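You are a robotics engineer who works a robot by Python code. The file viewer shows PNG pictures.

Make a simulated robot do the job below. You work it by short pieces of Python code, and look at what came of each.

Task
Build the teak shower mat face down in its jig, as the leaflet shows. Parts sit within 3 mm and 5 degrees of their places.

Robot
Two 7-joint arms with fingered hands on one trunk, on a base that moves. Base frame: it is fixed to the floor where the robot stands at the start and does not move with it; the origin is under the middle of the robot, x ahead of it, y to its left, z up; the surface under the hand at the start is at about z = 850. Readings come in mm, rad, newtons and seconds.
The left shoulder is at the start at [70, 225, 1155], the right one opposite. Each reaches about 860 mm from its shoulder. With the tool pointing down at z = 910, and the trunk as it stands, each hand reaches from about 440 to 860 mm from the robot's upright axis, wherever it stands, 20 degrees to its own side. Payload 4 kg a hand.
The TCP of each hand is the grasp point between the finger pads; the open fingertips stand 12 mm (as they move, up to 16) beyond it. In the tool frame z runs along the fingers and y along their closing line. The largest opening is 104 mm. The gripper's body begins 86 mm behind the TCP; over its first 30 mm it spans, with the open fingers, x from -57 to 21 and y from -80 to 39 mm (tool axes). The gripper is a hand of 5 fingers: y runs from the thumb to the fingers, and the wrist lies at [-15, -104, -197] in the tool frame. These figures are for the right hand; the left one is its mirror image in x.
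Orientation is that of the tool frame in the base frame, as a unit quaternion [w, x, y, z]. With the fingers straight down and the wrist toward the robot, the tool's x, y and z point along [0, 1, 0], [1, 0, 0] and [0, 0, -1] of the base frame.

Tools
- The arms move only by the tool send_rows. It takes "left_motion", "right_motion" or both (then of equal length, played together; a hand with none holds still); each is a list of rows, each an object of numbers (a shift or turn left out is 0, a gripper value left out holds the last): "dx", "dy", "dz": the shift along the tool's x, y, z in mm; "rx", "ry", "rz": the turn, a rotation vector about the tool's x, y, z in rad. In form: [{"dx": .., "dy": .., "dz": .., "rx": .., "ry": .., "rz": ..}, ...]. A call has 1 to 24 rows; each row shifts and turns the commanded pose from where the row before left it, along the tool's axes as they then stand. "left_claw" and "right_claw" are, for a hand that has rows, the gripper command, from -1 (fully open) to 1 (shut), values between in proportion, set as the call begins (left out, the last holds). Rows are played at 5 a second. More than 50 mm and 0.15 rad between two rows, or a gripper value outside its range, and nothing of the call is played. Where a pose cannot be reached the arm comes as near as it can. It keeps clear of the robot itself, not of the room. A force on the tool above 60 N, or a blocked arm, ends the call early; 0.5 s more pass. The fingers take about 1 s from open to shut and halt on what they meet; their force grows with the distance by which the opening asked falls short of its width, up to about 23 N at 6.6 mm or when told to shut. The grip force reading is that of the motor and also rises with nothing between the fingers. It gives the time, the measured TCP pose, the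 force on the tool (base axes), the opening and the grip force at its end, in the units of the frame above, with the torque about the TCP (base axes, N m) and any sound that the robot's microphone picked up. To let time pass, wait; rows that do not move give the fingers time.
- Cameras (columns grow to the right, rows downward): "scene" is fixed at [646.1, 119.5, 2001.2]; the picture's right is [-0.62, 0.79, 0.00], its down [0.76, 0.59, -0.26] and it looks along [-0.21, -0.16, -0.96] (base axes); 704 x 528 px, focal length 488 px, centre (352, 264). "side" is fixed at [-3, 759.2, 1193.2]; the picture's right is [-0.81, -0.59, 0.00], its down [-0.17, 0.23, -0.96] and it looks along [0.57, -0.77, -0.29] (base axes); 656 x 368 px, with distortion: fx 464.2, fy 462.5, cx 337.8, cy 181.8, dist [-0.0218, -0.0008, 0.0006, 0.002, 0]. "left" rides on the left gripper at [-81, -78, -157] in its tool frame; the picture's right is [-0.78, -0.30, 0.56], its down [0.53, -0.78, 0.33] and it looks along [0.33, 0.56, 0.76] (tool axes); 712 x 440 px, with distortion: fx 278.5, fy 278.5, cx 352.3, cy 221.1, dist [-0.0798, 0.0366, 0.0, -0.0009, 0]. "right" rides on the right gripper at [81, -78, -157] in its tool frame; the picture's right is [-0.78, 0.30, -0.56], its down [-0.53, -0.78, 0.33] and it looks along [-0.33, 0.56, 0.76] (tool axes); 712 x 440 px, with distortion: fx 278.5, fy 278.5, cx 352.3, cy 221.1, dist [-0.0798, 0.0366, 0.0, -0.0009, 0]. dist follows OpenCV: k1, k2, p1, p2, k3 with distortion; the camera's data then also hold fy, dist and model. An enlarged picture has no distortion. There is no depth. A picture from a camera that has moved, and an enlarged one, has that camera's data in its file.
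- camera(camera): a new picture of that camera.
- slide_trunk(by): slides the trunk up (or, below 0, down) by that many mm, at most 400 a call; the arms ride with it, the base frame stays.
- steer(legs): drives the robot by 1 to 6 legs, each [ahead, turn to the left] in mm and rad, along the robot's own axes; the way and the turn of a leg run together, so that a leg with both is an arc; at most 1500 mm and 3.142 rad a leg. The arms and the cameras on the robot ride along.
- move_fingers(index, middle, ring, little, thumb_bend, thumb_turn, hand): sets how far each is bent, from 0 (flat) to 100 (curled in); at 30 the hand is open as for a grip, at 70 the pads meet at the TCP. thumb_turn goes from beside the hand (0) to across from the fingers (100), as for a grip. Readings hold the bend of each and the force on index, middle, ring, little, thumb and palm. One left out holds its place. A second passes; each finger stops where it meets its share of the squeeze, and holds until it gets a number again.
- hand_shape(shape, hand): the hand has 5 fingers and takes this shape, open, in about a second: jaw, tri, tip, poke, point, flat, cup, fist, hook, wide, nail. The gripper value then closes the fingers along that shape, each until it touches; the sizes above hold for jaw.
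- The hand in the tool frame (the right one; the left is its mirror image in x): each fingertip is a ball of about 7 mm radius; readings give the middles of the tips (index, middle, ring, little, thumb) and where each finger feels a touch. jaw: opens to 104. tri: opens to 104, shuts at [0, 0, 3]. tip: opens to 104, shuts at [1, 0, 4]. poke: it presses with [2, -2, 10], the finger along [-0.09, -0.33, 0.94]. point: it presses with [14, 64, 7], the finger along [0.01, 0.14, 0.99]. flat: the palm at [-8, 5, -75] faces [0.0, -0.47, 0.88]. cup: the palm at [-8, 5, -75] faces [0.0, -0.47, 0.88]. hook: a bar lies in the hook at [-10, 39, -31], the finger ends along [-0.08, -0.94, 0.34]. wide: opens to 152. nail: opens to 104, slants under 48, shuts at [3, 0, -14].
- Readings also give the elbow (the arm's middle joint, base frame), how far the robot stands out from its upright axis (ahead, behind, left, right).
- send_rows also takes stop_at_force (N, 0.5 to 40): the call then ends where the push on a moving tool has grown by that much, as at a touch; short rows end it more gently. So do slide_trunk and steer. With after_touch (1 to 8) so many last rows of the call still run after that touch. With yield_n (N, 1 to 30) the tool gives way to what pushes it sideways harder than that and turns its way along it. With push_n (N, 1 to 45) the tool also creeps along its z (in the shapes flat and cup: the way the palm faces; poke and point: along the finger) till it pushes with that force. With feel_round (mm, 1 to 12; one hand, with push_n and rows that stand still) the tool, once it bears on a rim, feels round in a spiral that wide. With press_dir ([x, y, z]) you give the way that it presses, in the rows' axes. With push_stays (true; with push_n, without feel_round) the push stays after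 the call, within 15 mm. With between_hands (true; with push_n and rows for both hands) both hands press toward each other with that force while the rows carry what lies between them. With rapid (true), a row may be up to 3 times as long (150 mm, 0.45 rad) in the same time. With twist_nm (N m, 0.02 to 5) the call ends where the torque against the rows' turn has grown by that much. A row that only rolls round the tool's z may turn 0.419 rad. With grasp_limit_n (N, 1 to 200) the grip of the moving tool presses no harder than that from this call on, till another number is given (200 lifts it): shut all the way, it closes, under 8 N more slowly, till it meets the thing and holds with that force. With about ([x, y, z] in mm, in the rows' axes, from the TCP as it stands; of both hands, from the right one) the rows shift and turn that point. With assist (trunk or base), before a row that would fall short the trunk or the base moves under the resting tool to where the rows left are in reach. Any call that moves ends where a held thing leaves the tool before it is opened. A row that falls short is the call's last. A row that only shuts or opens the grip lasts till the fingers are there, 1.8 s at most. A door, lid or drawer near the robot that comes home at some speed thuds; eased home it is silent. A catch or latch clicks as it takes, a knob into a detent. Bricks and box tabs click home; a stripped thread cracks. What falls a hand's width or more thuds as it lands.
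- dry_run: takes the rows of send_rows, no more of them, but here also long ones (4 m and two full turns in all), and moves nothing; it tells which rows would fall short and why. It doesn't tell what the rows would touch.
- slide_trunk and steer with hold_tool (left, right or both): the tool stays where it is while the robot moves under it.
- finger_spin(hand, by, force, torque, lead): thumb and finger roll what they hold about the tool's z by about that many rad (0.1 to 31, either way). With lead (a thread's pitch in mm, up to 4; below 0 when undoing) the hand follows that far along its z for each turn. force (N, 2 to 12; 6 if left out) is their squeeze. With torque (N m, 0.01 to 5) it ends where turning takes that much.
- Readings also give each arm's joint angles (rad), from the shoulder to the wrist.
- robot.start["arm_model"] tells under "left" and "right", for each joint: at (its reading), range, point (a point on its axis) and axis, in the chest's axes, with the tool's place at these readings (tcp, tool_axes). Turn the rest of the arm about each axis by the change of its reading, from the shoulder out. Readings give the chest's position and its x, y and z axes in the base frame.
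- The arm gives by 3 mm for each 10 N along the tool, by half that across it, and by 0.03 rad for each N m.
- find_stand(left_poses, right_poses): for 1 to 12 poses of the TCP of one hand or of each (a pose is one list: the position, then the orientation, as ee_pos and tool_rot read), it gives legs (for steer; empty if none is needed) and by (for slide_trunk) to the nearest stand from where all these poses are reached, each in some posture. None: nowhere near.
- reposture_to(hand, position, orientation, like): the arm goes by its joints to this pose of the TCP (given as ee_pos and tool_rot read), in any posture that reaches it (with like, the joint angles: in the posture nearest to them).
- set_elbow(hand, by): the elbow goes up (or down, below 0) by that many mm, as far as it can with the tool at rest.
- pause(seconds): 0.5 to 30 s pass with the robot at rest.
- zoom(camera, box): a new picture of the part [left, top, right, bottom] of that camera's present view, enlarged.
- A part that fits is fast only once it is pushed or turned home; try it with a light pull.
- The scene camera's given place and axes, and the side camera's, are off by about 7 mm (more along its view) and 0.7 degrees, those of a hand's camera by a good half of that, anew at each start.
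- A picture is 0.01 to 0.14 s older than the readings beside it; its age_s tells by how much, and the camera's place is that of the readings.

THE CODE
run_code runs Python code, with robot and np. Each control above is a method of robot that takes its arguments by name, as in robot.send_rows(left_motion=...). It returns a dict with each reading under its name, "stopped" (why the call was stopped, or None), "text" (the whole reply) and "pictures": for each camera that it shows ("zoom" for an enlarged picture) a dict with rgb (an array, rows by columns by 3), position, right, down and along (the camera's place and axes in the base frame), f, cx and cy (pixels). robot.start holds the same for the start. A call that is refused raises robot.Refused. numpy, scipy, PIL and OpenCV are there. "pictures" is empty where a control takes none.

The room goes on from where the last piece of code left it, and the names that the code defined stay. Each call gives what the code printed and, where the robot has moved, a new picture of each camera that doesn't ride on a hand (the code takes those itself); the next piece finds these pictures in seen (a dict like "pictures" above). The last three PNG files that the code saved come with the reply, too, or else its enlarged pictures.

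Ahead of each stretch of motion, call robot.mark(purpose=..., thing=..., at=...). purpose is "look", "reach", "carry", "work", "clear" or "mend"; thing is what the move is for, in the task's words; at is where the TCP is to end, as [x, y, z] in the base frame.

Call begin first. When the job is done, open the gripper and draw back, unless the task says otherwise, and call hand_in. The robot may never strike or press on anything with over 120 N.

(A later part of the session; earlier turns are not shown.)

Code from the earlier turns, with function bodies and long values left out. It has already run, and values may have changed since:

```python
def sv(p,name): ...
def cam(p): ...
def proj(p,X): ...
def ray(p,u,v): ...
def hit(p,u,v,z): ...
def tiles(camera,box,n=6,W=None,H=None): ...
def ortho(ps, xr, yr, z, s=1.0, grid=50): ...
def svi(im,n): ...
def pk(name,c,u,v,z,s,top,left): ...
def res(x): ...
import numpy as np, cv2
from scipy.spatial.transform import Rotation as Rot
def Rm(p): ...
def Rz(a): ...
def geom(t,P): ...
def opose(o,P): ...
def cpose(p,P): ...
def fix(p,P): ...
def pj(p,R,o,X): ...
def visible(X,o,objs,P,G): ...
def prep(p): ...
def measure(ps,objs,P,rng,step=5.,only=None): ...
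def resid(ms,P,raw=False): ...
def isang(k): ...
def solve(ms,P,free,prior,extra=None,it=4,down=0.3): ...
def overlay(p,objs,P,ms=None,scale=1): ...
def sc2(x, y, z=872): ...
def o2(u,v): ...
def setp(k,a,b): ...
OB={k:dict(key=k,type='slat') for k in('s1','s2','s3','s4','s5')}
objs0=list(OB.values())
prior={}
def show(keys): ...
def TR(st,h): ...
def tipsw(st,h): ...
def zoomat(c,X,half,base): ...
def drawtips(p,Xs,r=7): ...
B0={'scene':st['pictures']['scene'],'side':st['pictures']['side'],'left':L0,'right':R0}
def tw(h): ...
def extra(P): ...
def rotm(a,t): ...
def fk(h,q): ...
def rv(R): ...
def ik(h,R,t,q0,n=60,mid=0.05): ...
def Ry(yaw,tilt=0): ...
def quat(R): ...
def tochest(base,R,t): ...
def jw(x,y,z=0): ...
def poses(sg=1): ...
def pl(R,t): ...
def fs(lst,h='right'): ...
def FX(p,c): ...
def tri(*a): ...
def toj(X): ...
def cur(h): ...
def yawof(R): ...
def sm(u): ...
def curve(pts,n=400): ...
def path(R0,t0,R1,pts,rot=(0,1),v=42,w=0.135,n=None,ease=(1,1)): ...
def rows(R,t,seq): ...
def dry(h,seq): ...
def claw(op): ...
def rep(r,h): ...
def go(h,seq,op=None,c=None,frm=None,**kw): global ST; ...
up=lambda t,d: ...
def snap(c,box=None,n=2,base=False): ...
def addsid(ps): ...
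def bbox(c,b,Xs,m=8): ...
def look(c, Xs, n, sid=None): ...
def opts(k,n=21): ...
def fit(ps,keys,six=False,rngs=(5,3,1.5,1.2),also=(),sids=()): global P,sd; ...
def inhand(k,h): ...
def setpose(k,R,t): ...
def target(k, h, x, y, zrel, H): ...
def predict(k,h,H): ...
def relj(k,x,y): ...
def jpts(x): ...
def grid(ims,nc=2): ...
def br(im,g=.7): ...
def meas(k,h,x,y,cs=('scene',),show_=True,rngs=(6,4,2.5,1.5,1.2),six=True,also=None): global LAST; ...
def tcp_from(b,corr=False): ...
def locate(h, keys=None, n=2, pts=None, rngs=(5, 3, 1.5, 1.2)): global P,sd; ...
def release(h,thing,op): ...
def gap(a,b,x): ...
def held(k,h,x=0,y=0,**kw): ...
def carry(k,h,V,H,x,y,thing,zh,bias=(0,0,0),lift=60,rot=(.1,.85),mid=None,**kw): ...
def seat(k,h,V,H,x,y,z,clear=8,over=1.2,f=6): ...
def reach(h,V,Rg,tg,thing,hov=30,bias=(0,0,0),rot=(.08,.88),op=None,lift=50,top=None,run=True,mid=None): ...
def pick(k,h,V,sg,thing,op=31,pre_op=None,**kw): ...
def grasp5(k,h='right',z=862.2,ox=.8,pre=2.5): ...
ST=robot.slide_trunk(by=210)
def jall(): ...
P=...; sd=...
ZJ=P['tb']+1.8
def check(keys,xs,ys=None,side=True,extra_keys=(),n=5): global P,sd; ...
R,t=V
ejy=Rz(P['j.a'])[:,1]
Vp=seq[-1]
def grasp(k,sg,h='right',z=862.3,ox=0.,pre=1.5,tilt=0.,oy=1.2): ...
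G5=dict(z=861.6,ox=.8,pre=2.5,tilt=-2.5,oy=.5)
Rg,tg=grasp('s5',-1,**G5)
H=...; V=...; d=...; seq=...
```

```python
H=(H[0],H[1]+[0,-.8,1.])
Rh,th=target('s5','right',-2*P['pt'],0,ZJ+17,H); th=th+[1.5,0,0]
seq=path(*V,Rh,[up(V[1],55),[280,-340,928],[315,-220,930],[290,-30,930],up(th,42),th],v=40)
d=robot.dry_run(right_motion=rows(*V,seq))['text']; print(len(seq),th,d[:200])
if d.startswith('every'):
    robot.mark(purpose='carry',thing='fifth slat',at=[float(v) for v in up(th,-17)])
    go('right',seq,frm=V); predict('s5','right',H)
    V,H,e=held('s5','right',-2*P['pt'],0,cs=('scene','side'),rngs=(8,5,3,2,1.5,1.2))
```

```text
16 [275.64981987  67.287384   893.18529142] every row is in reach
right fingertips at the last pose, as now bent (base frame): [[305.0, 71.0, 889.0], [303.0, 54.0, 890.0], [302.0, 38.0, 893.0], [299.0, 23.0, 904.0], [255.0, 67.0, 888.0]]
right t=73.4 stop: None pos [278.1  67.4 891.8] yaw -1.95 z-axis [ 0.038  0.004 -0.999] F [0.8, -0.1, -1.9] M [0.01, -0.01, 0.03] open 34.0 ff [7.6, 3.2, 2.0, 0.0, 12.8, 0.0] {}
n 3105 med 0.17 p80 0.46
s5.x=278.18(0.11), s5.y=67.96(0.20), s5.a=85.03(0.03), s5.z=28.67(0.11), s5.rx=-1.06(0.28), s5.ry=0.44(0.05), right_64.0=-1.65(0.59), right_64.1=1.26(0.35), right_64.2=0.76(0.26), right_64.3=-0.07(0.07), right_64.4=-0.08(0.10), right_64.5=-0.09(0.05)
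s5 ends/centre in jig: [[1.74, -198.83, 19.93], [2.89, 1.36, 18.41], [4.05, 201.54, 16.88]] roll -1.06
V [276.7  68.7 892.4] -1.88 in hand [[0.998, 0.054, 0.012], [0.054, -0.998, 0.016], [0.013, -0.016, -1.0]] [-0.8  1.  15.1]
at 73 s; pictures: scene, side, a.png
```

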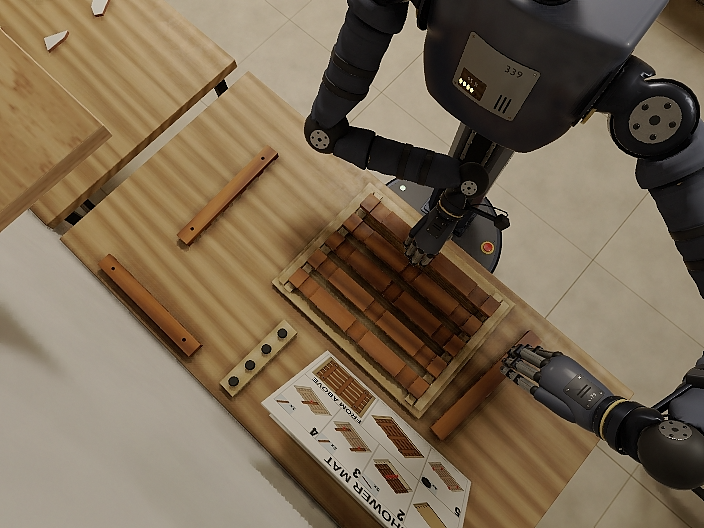

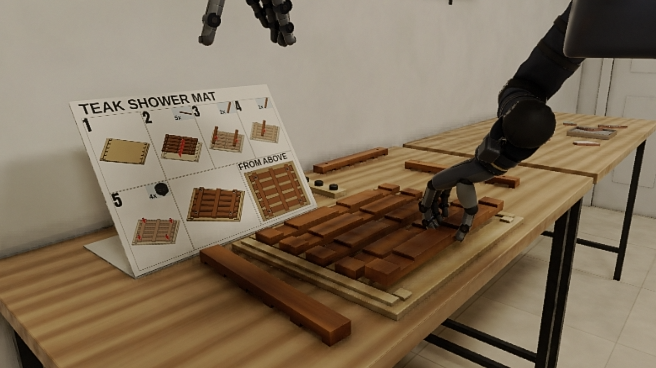

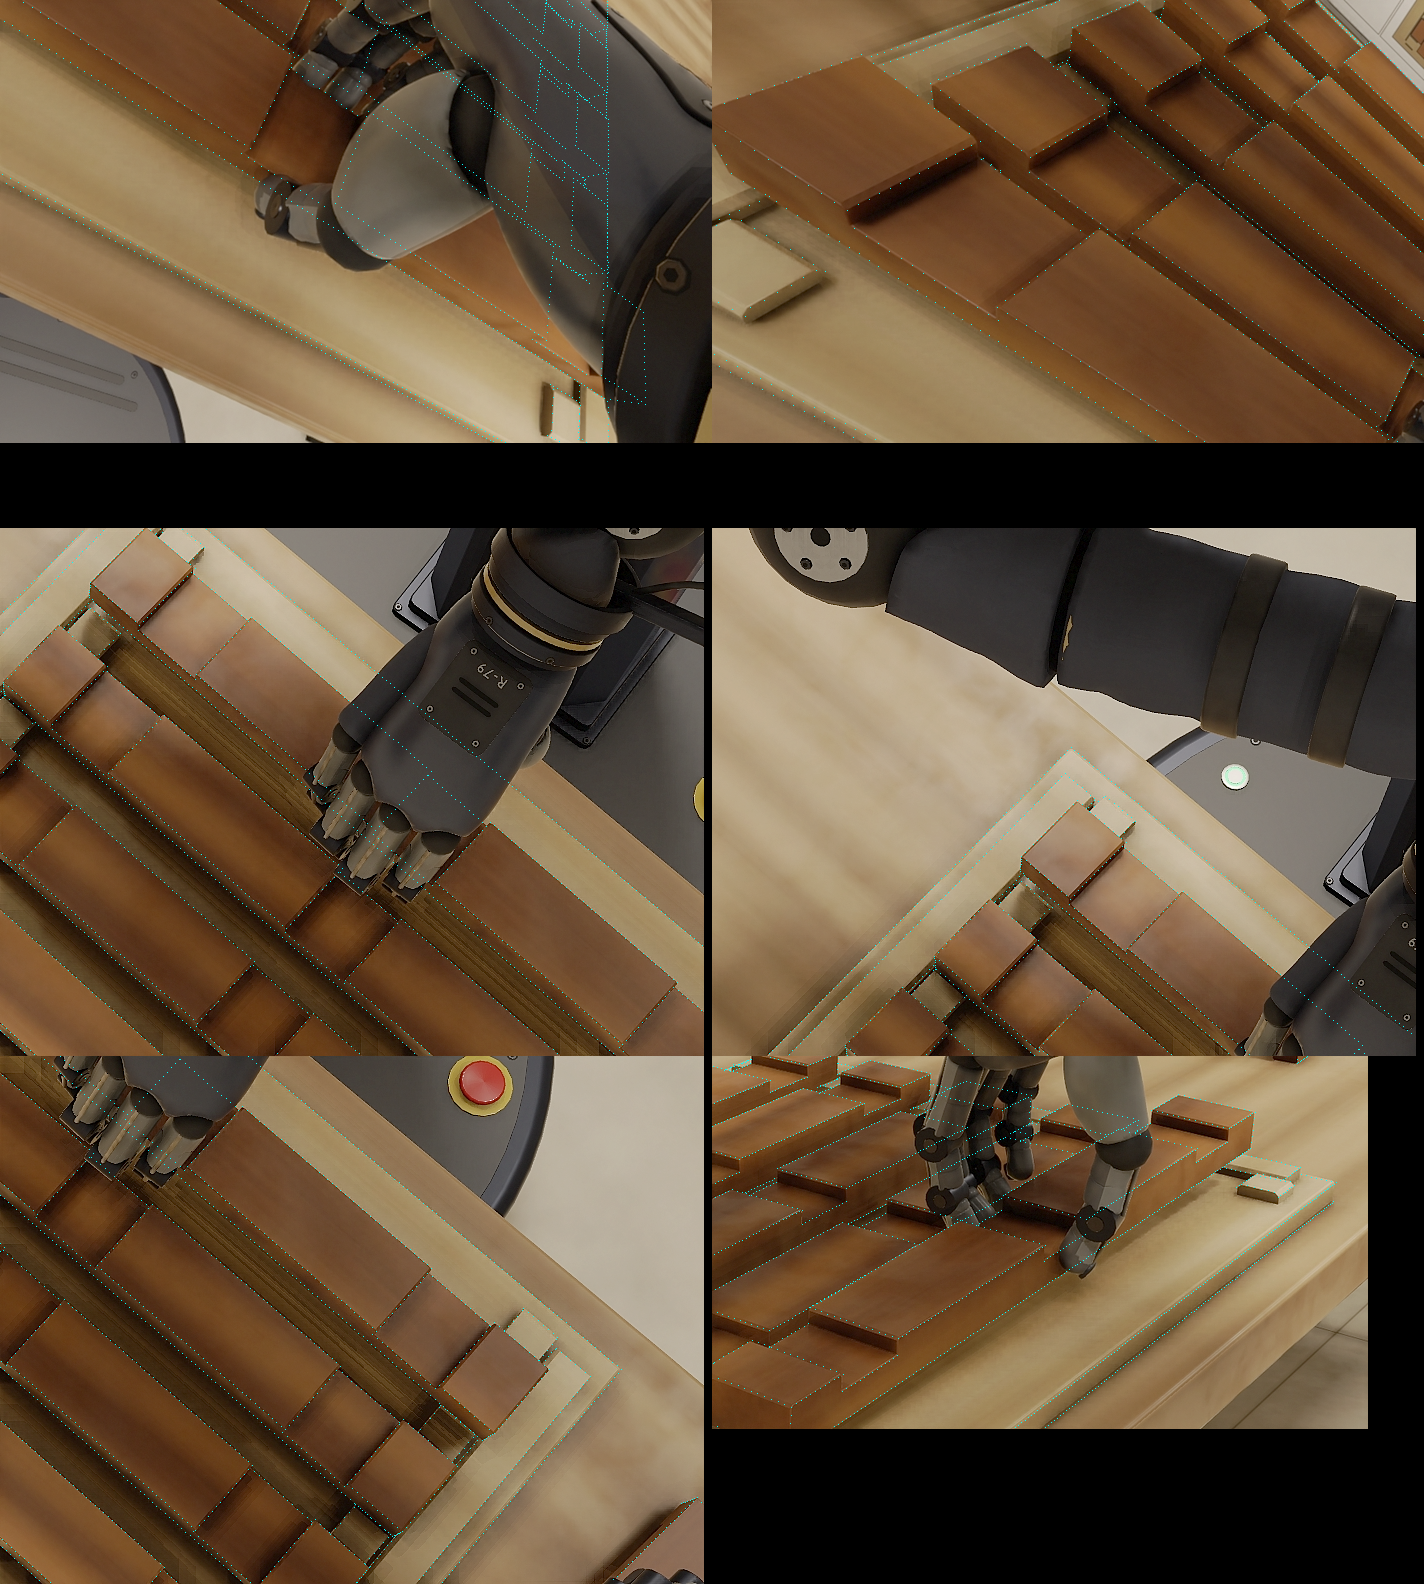

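```python
seat('s5','right',V,H,-2*P['pt'],0,ZJ,over=.8,f=7)
V,H,e=held('s5','right',-2*P['pt'],0,cs=('scene','side'),show_=False)
svi(br(grid([overlay(p,[OB['s5']],P) for p in LAST[0] if p['cam']=='side'])),'a.png')
```

```text
right t=74.9 stop: stopped in row 5 (right hand): the force on the tool changed by as much as was asked; the commanded pose now lies on the row's line, as far along as the tool got pos [276.6  64.4 881.5] yaw -1.79 z-axis [ 0.02   0.011 -1.   ] F [0.3, 0.4, -1.3] M [-0.03, 0.0, -0.01] open 34.4 ff [9.0, 4.4, 2.8, 0.1, 16.0, 0.0] {}
n 3218 med 0.16 p80 0.45
s5.x=275.35(0.11), s5.y=65.73(0.19), s5.a=86.29(0.03), s5.z=18.19(0.11), s5.rx=-0.04(0.28), s5.ry=0.09(0.05), right_67.0=-1.18(0.51), right_67.1=1.08(0.30), right_67.2=-0.14(0.24), right_67.3=0.01(0.06), right_67.4=0.03(0.09), right_67.5=-0.09(0.04)
s5 ends/centre in jig: [[3.51, -201.26, 8.24], [0.26, -1.09, 7.93], [-3.0, 199.08, 7.61]] roll -0.04
V [274.4  66.9 881.3] -1.83 in hand [[0.999, 0.033, 0.009], [0.033, -0.999, 0.017], [0.01, -0.017, -1.0]] [-1.3  0.7 14.5]
at 75 s; pictures: scene, side, a.png
```

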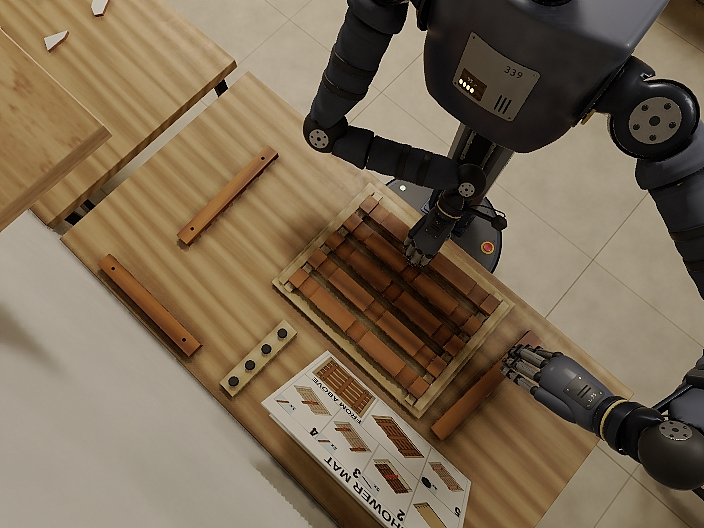

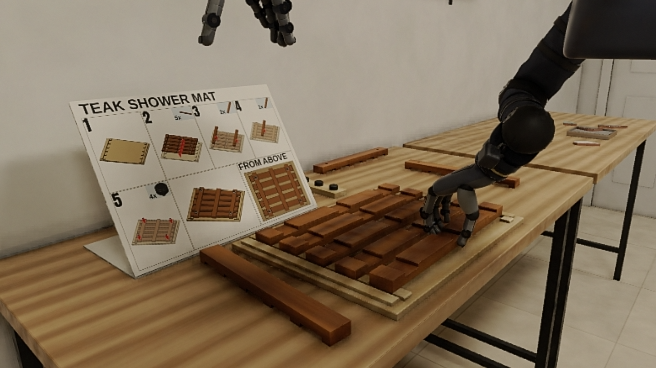

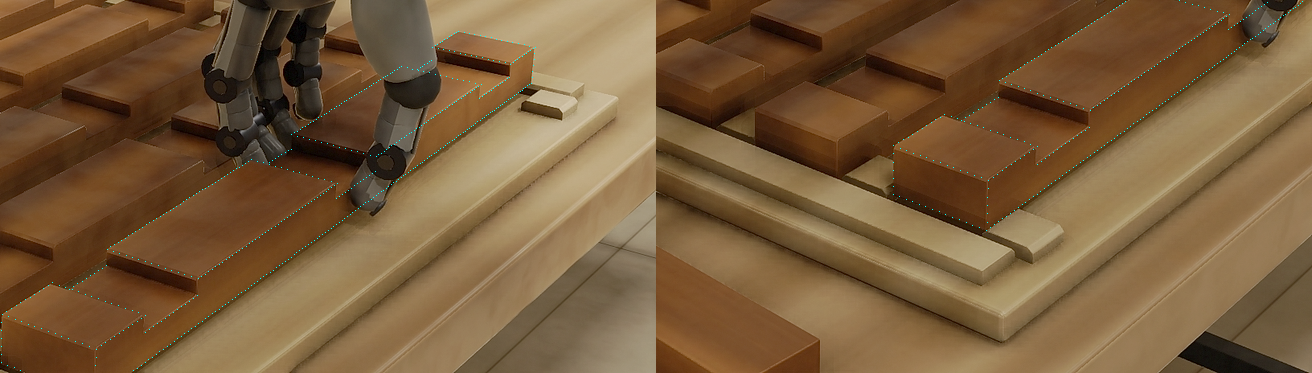

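```python
Rh,th=target('s5','right',-2*P['pt'],0,ZJ,H)
go('right',[(Rh,up(th,6.8)),(Rh,up(th,5.6))],frm=V)
setpose('s5',Rh@H[0],Rh@H[1]+up(th,5.6))
V,H,e=held('s5','right',-2*P['pt'],0,cs=('scene','side'),show_=False)
if max(abs(e[0][0]),abs(e[2][0]))<1.8 and abs(e[1][1])<1.5:
    Rh,th=target('s5','right',-2*P['pt'],0,ZJ,H)
    go('right',[(Rh,up(th,3.5)),(Rh,up(th,1)),(Rh,up(th,-1))],frm=V,stop_at_force=8)
    setpose('s5',Rh@H[0],Rh@H[1]+th)
    V,H,e=held('s5','right',-2*P['pt'],0,cs=('scene','side'),show_=False)
svi(br(grid([overlay(p,[OB['s5']],P) for p in LAST[0] if p['cam']=='side'])),'a.png')
```

```text
right t=75.7 stop: None pos [276.9  65.6 880.4] yaw -2.44 z-axis [ 0.019  0.01  -1.   ] F [1.0, 0.0, -2.0] M [0.02, 0.01, 0.01] open 34.3 ff [7.8, 3.5, 2.6, 0.0, 13.7, 0.1] {}
n 3275 med 0.16 p80 0.48
s5.x=275.10(0.11), s5.y=66.36(0.19), s5.a=85.46(0.03), s5.z=17.30(0.11), s5.rx=-0.00(0.28), s5.ry=0.77(0.05), right_70.0=-2.10(0.50), right_70.1=0.55(0.29), right_70.2=-0.56(0.24), right_70.3=0.07(0.06), right_70.4=0.01(0.08), right_70.5=-0.03(0.04)
s5 ends/centre in jig: [[0.32, -200.66, 9.73], [-0.05, -0.48, 7.03], [-0.41, 199.7, 4.33]] roll -0.00
V [274.1  67.2 880.8] -2.28 in hand [[0.999, 0.04, 0.022], [0.039, -0.999, 0.018], [0.023, -0.017, -1.0]] [-1.   0.7 14.9]
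right t=76.9 stop: None pos [275.3  65.9 874.7] yaw -2.85 z-axis [ 0.023  0.025 -0.999] F [-0.8, -0.8, 2.5] M [-0.11, -0.18, 0.06] open 34.0 ff [6.6, 3.2, 5.6, 0.0, 12.4, 0.1] {}
n 3244 med 0.15 p80 0.46
s5.x=275.56(0.12), s5.y=67.18(0.20), s5.a=85.33(0.03), s5.z=12.21(0.11), s5.rx=-0.30(0.28), s5.ry=0.03(0.05), right_73.0=0.37(0.50), right_73.1=0.77(0.29), right_73.2=0.24(0.25), right_73.3=-0.01(0.06), right_73.4=0.16(0.08), right_73.5=-0.15(0.04)
s5 ends/centre in jig: [[0.24, -199.83, 2.05], [0.35, 0.37, 1.94], [0.45, 200.56, 1.84]] roll -0.30
V [274.7  68.4 875.5] -2.77 in hand [[0.999, 0.034, 0.024], [0.033, -0.999, 0.017], [0.024, -0.016, -1.0]] [-1.5  0.6 14.7]
at 77 s; pictures: scene, side, a.png
```

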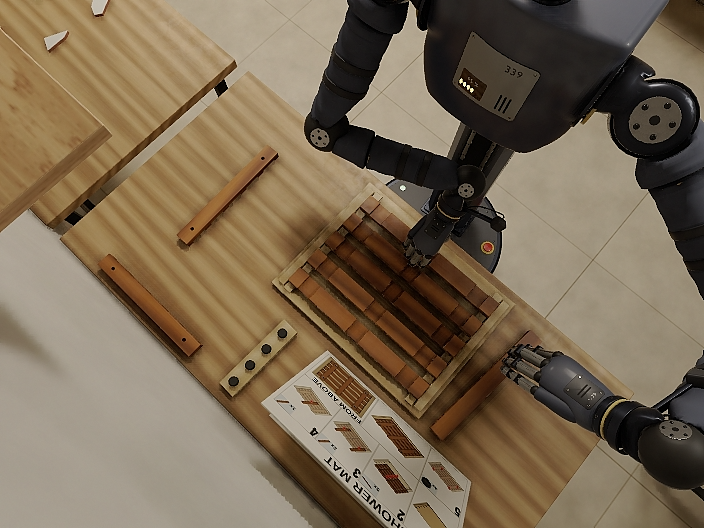

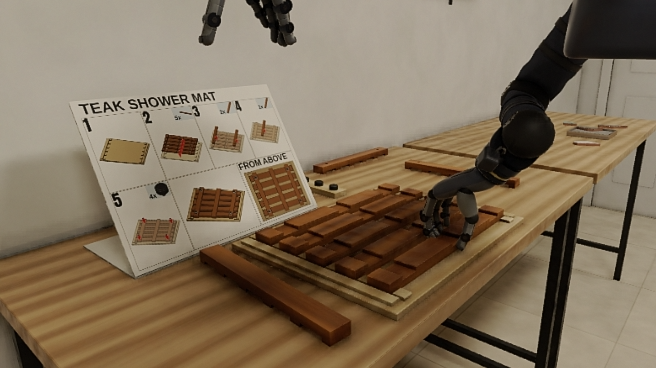

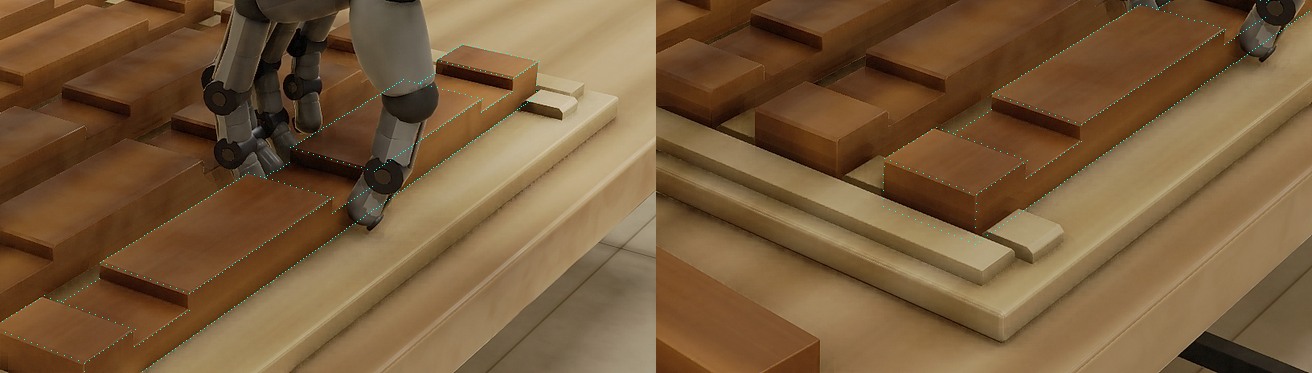

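```python
R,t=opose(OB['rC'],P)
def rect(p,R,t,xr,zr,y,s=8):
    xs=np.arange(xr[0],xr[1],1/s); zs=np.arange(zr[1],zr[0],-1/s)
    X=np.stack([np.repeat(xs[None],len(zs),0),np.full((len(zs),len(xs)),y),np.repeat(zs[:,None],len(xs),1)],-1)@R.T+t
    uv=pj(p,*cpose(p,P),X).astype('float32'); im=cv2.remap(np.ascontiguousarray(p['rgb']).astype('uint8'),uv[...,0],uv[...,1],cv2.INTER_CUBIC); im=br(im,.55)
    for z in range(int(zr[0]),int(zr[1])):
        r=int((zr[1]-z)*s); cv2.line(im,(0,r),(14 if z%5==0 else 6,r),(0,255,255),1)
        if z%5==0: cv2.putText(im,str(z),(16,r+4),0,.4,(0,255,255),1)
    for x in range(int(xr[0]),int(xr[1])):
        c=int((x-xr[0])*s); cv2.line(im,(c,0),(c,14 if x%10==0 else 5),(0,255,255),1)
        if x%10==0: cv2.putText(im,str(x),(c-12,26),0,.4,(0,255,255),1)
    return im
p=zoomat('side',R@[-110,18,10]+t,55,B0['side']); a=rect(p,R,t,(-168,-58),(-5,30),18,12)
R,t=opose(OB['s5'],P); p=zoomat('side',R@[155,20,10]+t,54,B0['side']); b_=rect(p,R,t,(98,208),(-5,30),20,12)
svi(np.vstack([a,b_]),'a.png')
```

```text
at 77 s; pictures: a.png
```

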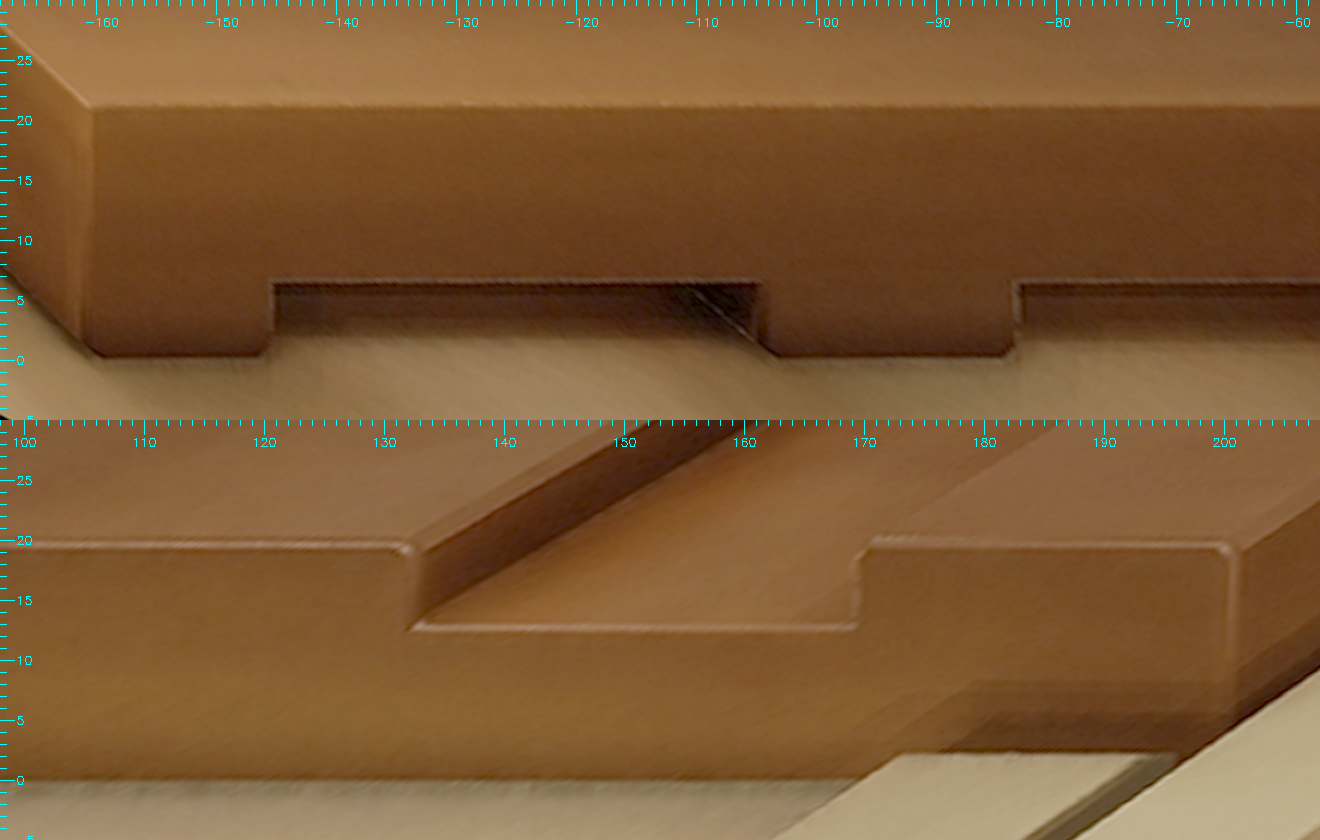

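```python
ZR=ZJ+5.9
def grail(k,sg,h='right',z=868.8,ox=.8,pre=2.5,pitch=3.,oy=1.):
    m=1 if h=='right' else -1
    R=Ry(np.degrees(P[k+'.a'])+90*sg+pre*m)@rotm([0,1,0],np.radians(pitch)*m)
    return R,np.array([P[k+'.x'],P[k+'.y'],z])+R[:,0]*ox*m+R[:,1]*oy
Rg,tg=grail('rB',1); print('ring vs index height',(Rg@[-27,25,-.3])[2],(Rg@[6,25,4])[2])
V2=(V[0],V[1]+[-1.5,0,1.])
kw=dict(hov=24,bias=(0,1,2),mid=[[380,-170,945]],rot=(.1,.88))
if reach('right',V2,Rg,tg,'first rail with holes',run=False,**kw):
    robot.mark(purpose='clear',thing='fifth slat',at=[float(v) for v in V2[1]])
    go('right',[V2,V2],frm=V,op=43)
    reach('right',V2,Rg,tg,'first rail with holes',**kw)
    ps,es=check(['s1','s2','s3','s4','s5'],[i*P['pt'] for i in(2,1,0,-1,-2)])
    bS,q2=look('scene',opts('rB'),5); ms=fit(q2,['rB'],rngs=(4,2,1.3))
    V,b,q=locate('right',pts=opts('rB')); svi(br(overlay(b,objs0,P,scale=2)),'b.png')
```

```text
ring vs index height -1.1134819581331115 -3.6805024015606325
17 [ 447.55579027 -413.29855363  894.84186876] every row is in reach
right fi
right t=77.8 stop: None pos [274.3  66.1 875.2] yaw -2.85 z-axis [ 0.02   0.028 -0.999] F [-1.1, -0.4, 1.1] M [-0.06, -0.01, -0.02] open 42.9 ff [0.1, 0.0, 1.3, 0.0, 0.0, 0.0] {}
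17 [ 447.55579027 -413.29855363  894.84186876] every row is in reach
right fi
right t=82.7 stop: None pos [ 448.6 -416.5  890.4] yaw 89.64 z-axis [-0.054  0.01  -0.998] F [-0.1, 0.1, -0.2] M [-0.03, -0.02, 0.02] open 43.6 ff [0.1, 0.0, 0.0, 0.1, 0.0, 0.1] {}
n 5555 0.12 0.4
s1 ends/centre in jig: [[0.31, 199.65, 1.66], [0.25, -0.54, 1.71], [0.18, -200.74, 1.76]] roll 0.13
s2 ends/centre in jig: [[0.3, 200.32, 1.72], [0.24, 0.12, 1.82], [0.19, -200.07, 1.91]] roll 0.12
s3 ends/centre in jig: [[0.28, -200.6, 1.73], [0.3, -0.41, 1.84], [0.32, 199.79, 1.95]] roll -0.12
s4 ends/centre in jig: [[0.21, -200.08, 1.86], [0.23, 0.12, 1.88], [0.25, 200.31, 1.89]] roll -0.20
s5 ends/centre in jig: [[-0.8, -199.47, 2.16], [-0.48, 0.72, 1.94], [-0.16, 200.92, 1.72]] roll -0.57
n 133 med 0.07 p80 0.16
rB.x=448.31(0.24), rB.y=-415.34(0.16), rB.a=-2.96(0.09)
n 264 med 0.20 p80 0.42
right_79.0=-1.09(0.69), right_79.1=0.99(0.44), right_79.2=0.43(0.35), right_79.3=0.10(0.09), right_79.4=0.03(0.11), right_79.5=0.00(0.07)
vision tcp [ 446.3 -416.   890.3] 89.66 read [ 448.6 -416.5  890.4]
at 83 s; pictures: scene, side, b.png
```

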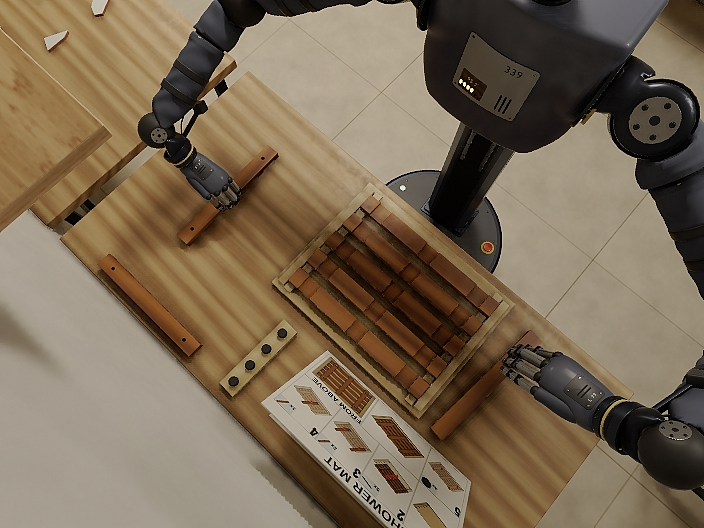

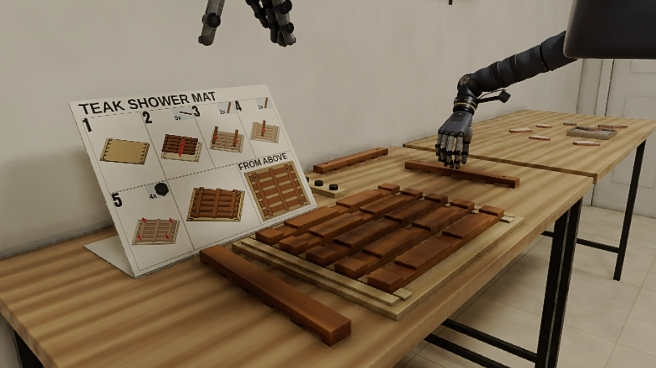

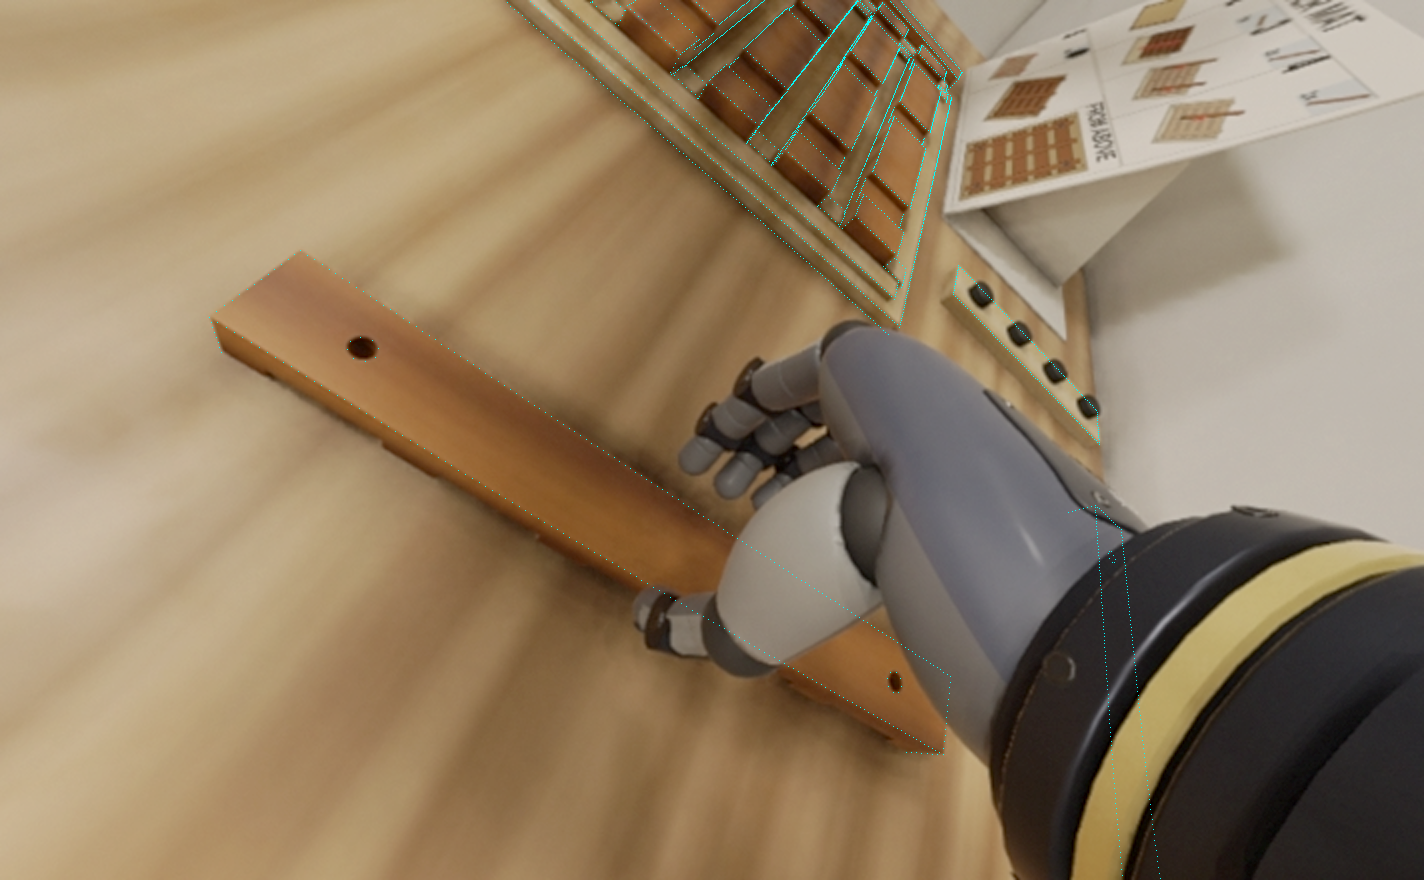

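```python
def pickr(k,h,V,Rg,tg,thing,op=26,pre_op=None):
    dz=V[1][2]-tg[2]
    robot.mark(purpose='reach',thing=thing,at=[float(v) for v in tg])
    seq=[(Rot.from_rotvec(rv(Rg@V[0].T)*.8).as_matrix()@V[0],np.r_[(V[1]+(tg-V[1])*.8)[:2],tg[2]+dz*.8]),(Rg,up(tg,dz*.3)),(Rg,tg)]
    go(h,seq,frm=V,op=pre_op); print(tg)
    if ST['stopped'] is None and abs(ST[h+'_contact_force'][2])<4 and max(ST[h+'_finger forces'])<3:
        go(h,[cur(h)],op=op); print(ST[h+'_fingertips'],ST.get(h+'_touch')); return True
    return False
Rg,tg=grail('rB',1,z=867.8)
if pickr('rB','right',V,Rg,tg,'first rail with holes',pre_op=48):
    V,H,e=held('rB','right',cs=('scene','side'),rngs=(8,5,3,1.5,1.2))
```

```text
right t=83.7 stop: None pos [ 449.2 -413.5  867.5] yaw 89.66 z-axis [-0.058 -0.004 -0.998] F [-0.7, 0.6, -0.1] M [0.01, -0.01, 0.03] open 47.1 ff [0.1, 0.0, 0.1, 0.0, 0.1, 0.1] {}
[ 447.52229445 -414.32949845  867.84186876]
right t=85.0 stop: None pos [ 449.2 -413.5  868. ] yaw 89.66 z-axis [-0.056 -0.004 -0.998] F [0.0, 0.0, -0.8] M [0.03, 0.0, -0.03] open 27.8 ff [11.6, 5.3, 3.0, 0.0, 19.5, 0.1] {}
[[6.4, 21.3, 4.6], [-11.0, 20.2, 4.2], [-27.7, 18.8, 0.2], [-43.1, 18.5, -12.0], [0.4, -25.0, 3.7]] [[6.7, 15.6, 3.2], [-11.0, 15.5, 3.9], [-28.0, 14.5, 0.7], None, [-0.5, -20.5, 2.8]]
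n 886 med 0.14 p80 0.38
rB.x=448.15(0.19), rB.y=-415.87(0.28), rB.a=-4.13(0.08), rB.z=0.15(0.20), rB.rx=-0.13(0.51), rB.ry=0.00(0.09), right_80.0=-1.11(0.69), right_80.1=1.46(0.54), right_80.2=-0.39(0.41), right_80.3=-0.03(0.10), right_80.4=-0.04(0.12), right_80.5=-0.03(0.10)
rB ends/centre in jig: [[-73.14, -468.57, -10.11], [87.12, -467.12, -10.11], [247.39, -465.68, -10.12]] roll -0.13
V [ 448.5 -414.3  868.7] 89.72 in hand [[-0.996, -0.067, 0.055], [-0.067, 0.998, -0.002], [-0.054, -0.006, -0.999]] [-0.7 -1.4 20. ]
at 85 s; pictures: scene, side, a.png
```

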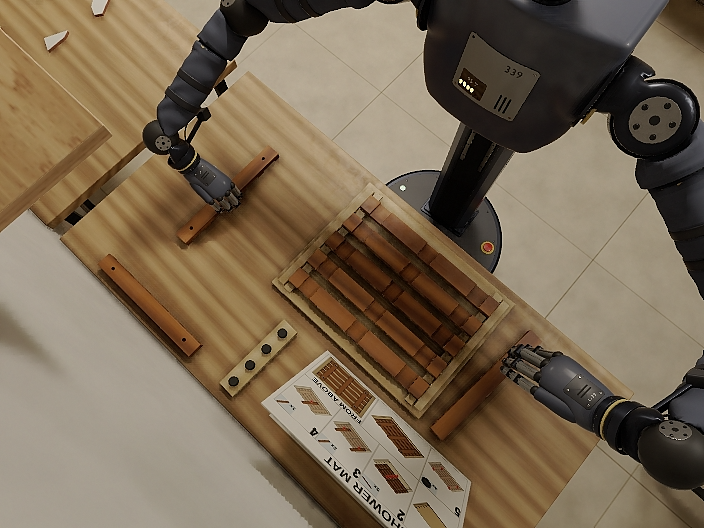

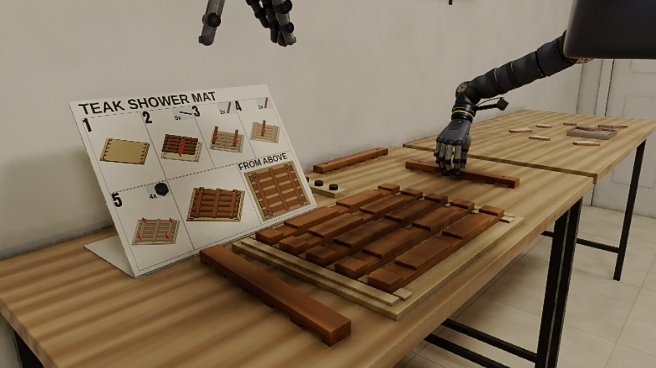

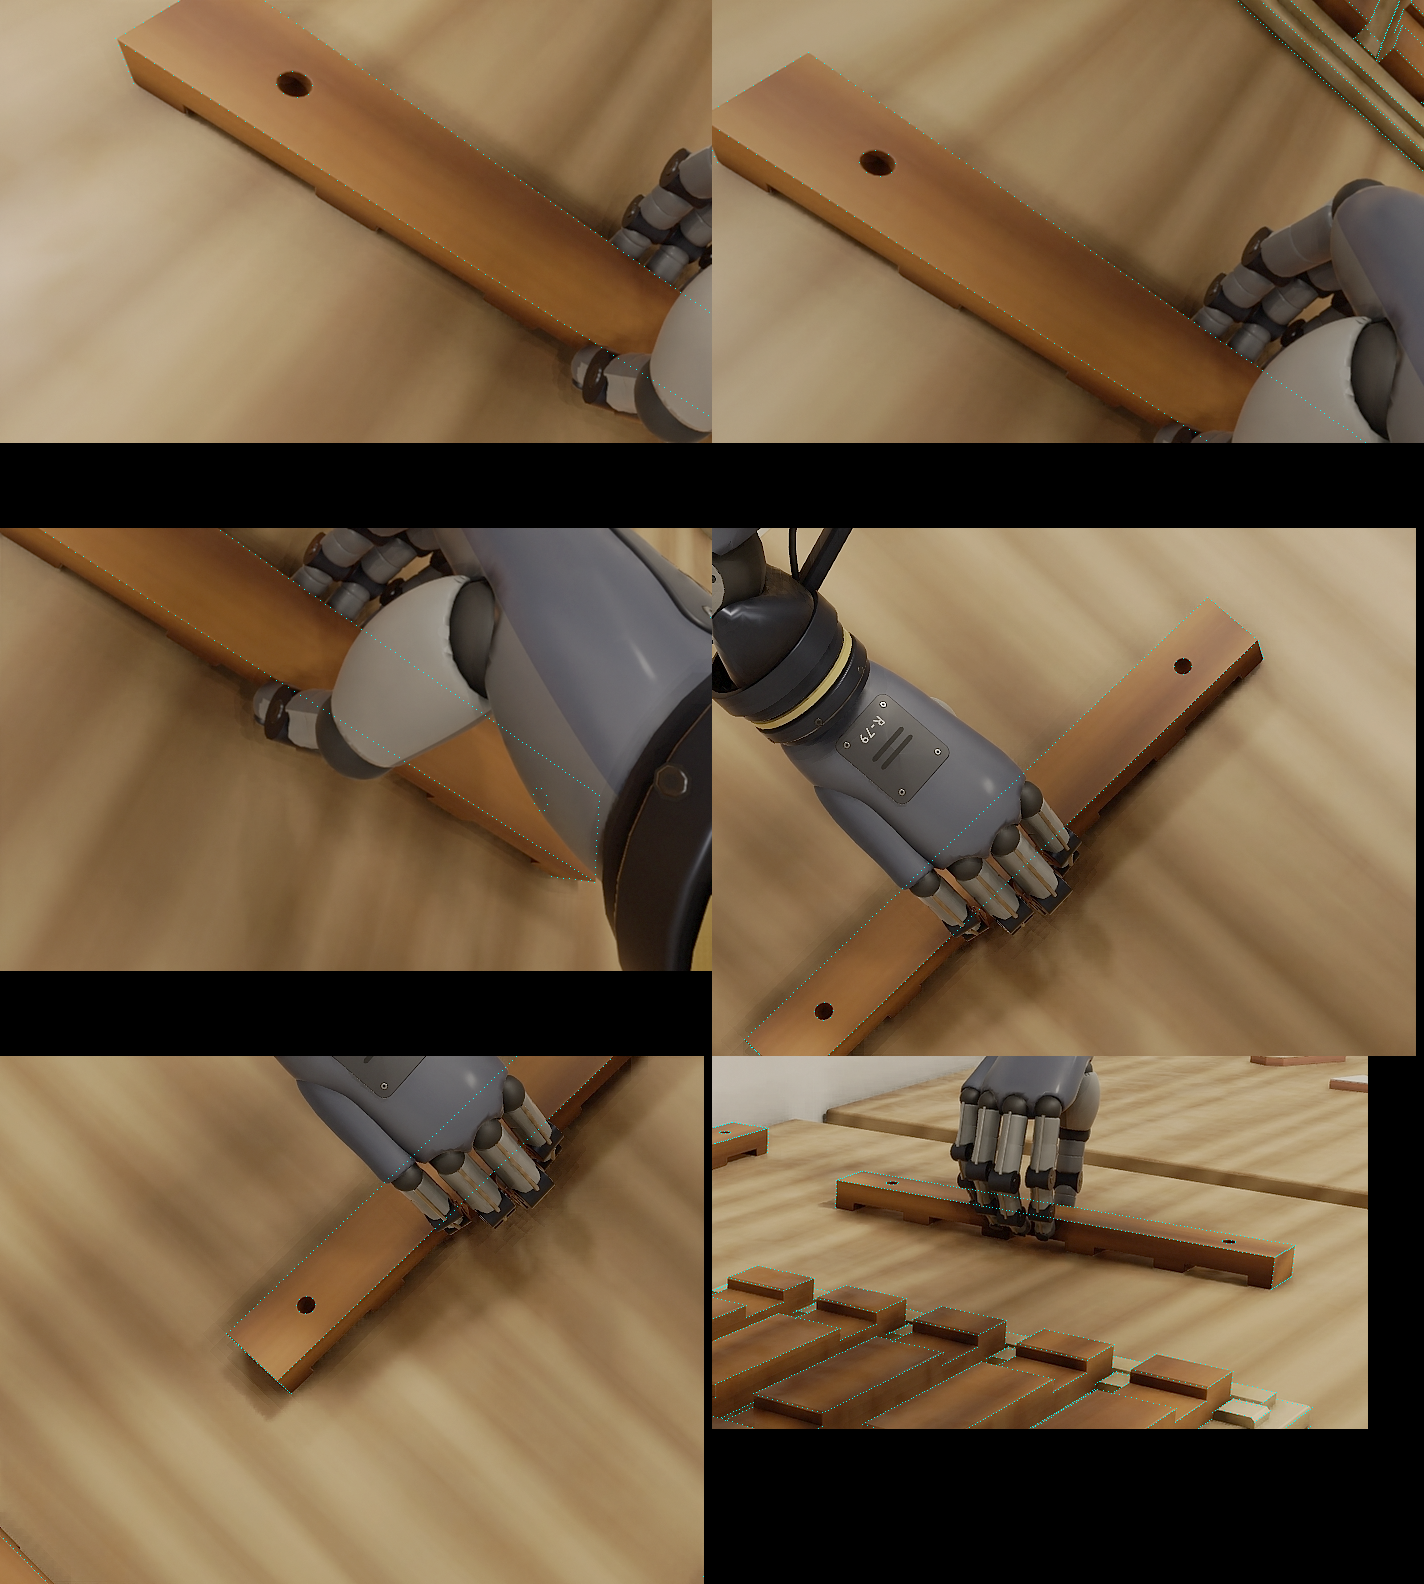

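```python
H=(H[0],H[1]+[0,-.3,.6]); YN=150.
if carry('rB','right',V,H,0,YN,'first rail with holes',ZJ+19.3+7,bias=(0,-1,-1),lift=62,rot=(.1,.9)):
    V,H,e=held('rB','right',0,YN,cs=('scene','side'),rngs=(8,5,3,2,1.5,1.2))
```

```text
20 [411.70798235 207.05703683 906.50947473] 89.20325578760989 every row is in reach
right fi
right t=89.5 stop: None pos [414.2 206.7 905. ] yaw 89.09 z-axis [-0.054 -0.002 -0.999] F [-0.1, 0.4, -0.6] M [0.01, -0.02, 0.02] open 29.7 ff [6.9, 2.9, 1.9, 0.1, 11.7, 0.0] {}
n 2565 med 0.17 p80 0.51
rB.x=413.59(0.18), rB.y=206.19(0.21), rB.a=-3.64(0.06), rB.z=36.76(0.15), rB.rx=0.32(0.46), rB.ry=-0.27(0.08), right_83.0=0.19(0.36), right_83.1=-0.83(0.35), right_83.2=1.78(0.23), right_83.3=0.11(0.08), right_83.4=0.08(0.09), right_83.5=0.07(0.06)
rB ends/centre in jig: [[-157.92, -2.71, 25.74], [2.32, 0.1, 26.49], [162.57, 2.91, 27.25]] roll 0.32
V [413.3 208.1 905.4] 89.16 in hand [[-0.997, -0.048, 0.054], [-0.049, 0.999, -0.007], [-0.054, -0.01, -0.998]] [-1.3 -1.9 20. ]
at 90 s; pictures: scene, side, a.png
```

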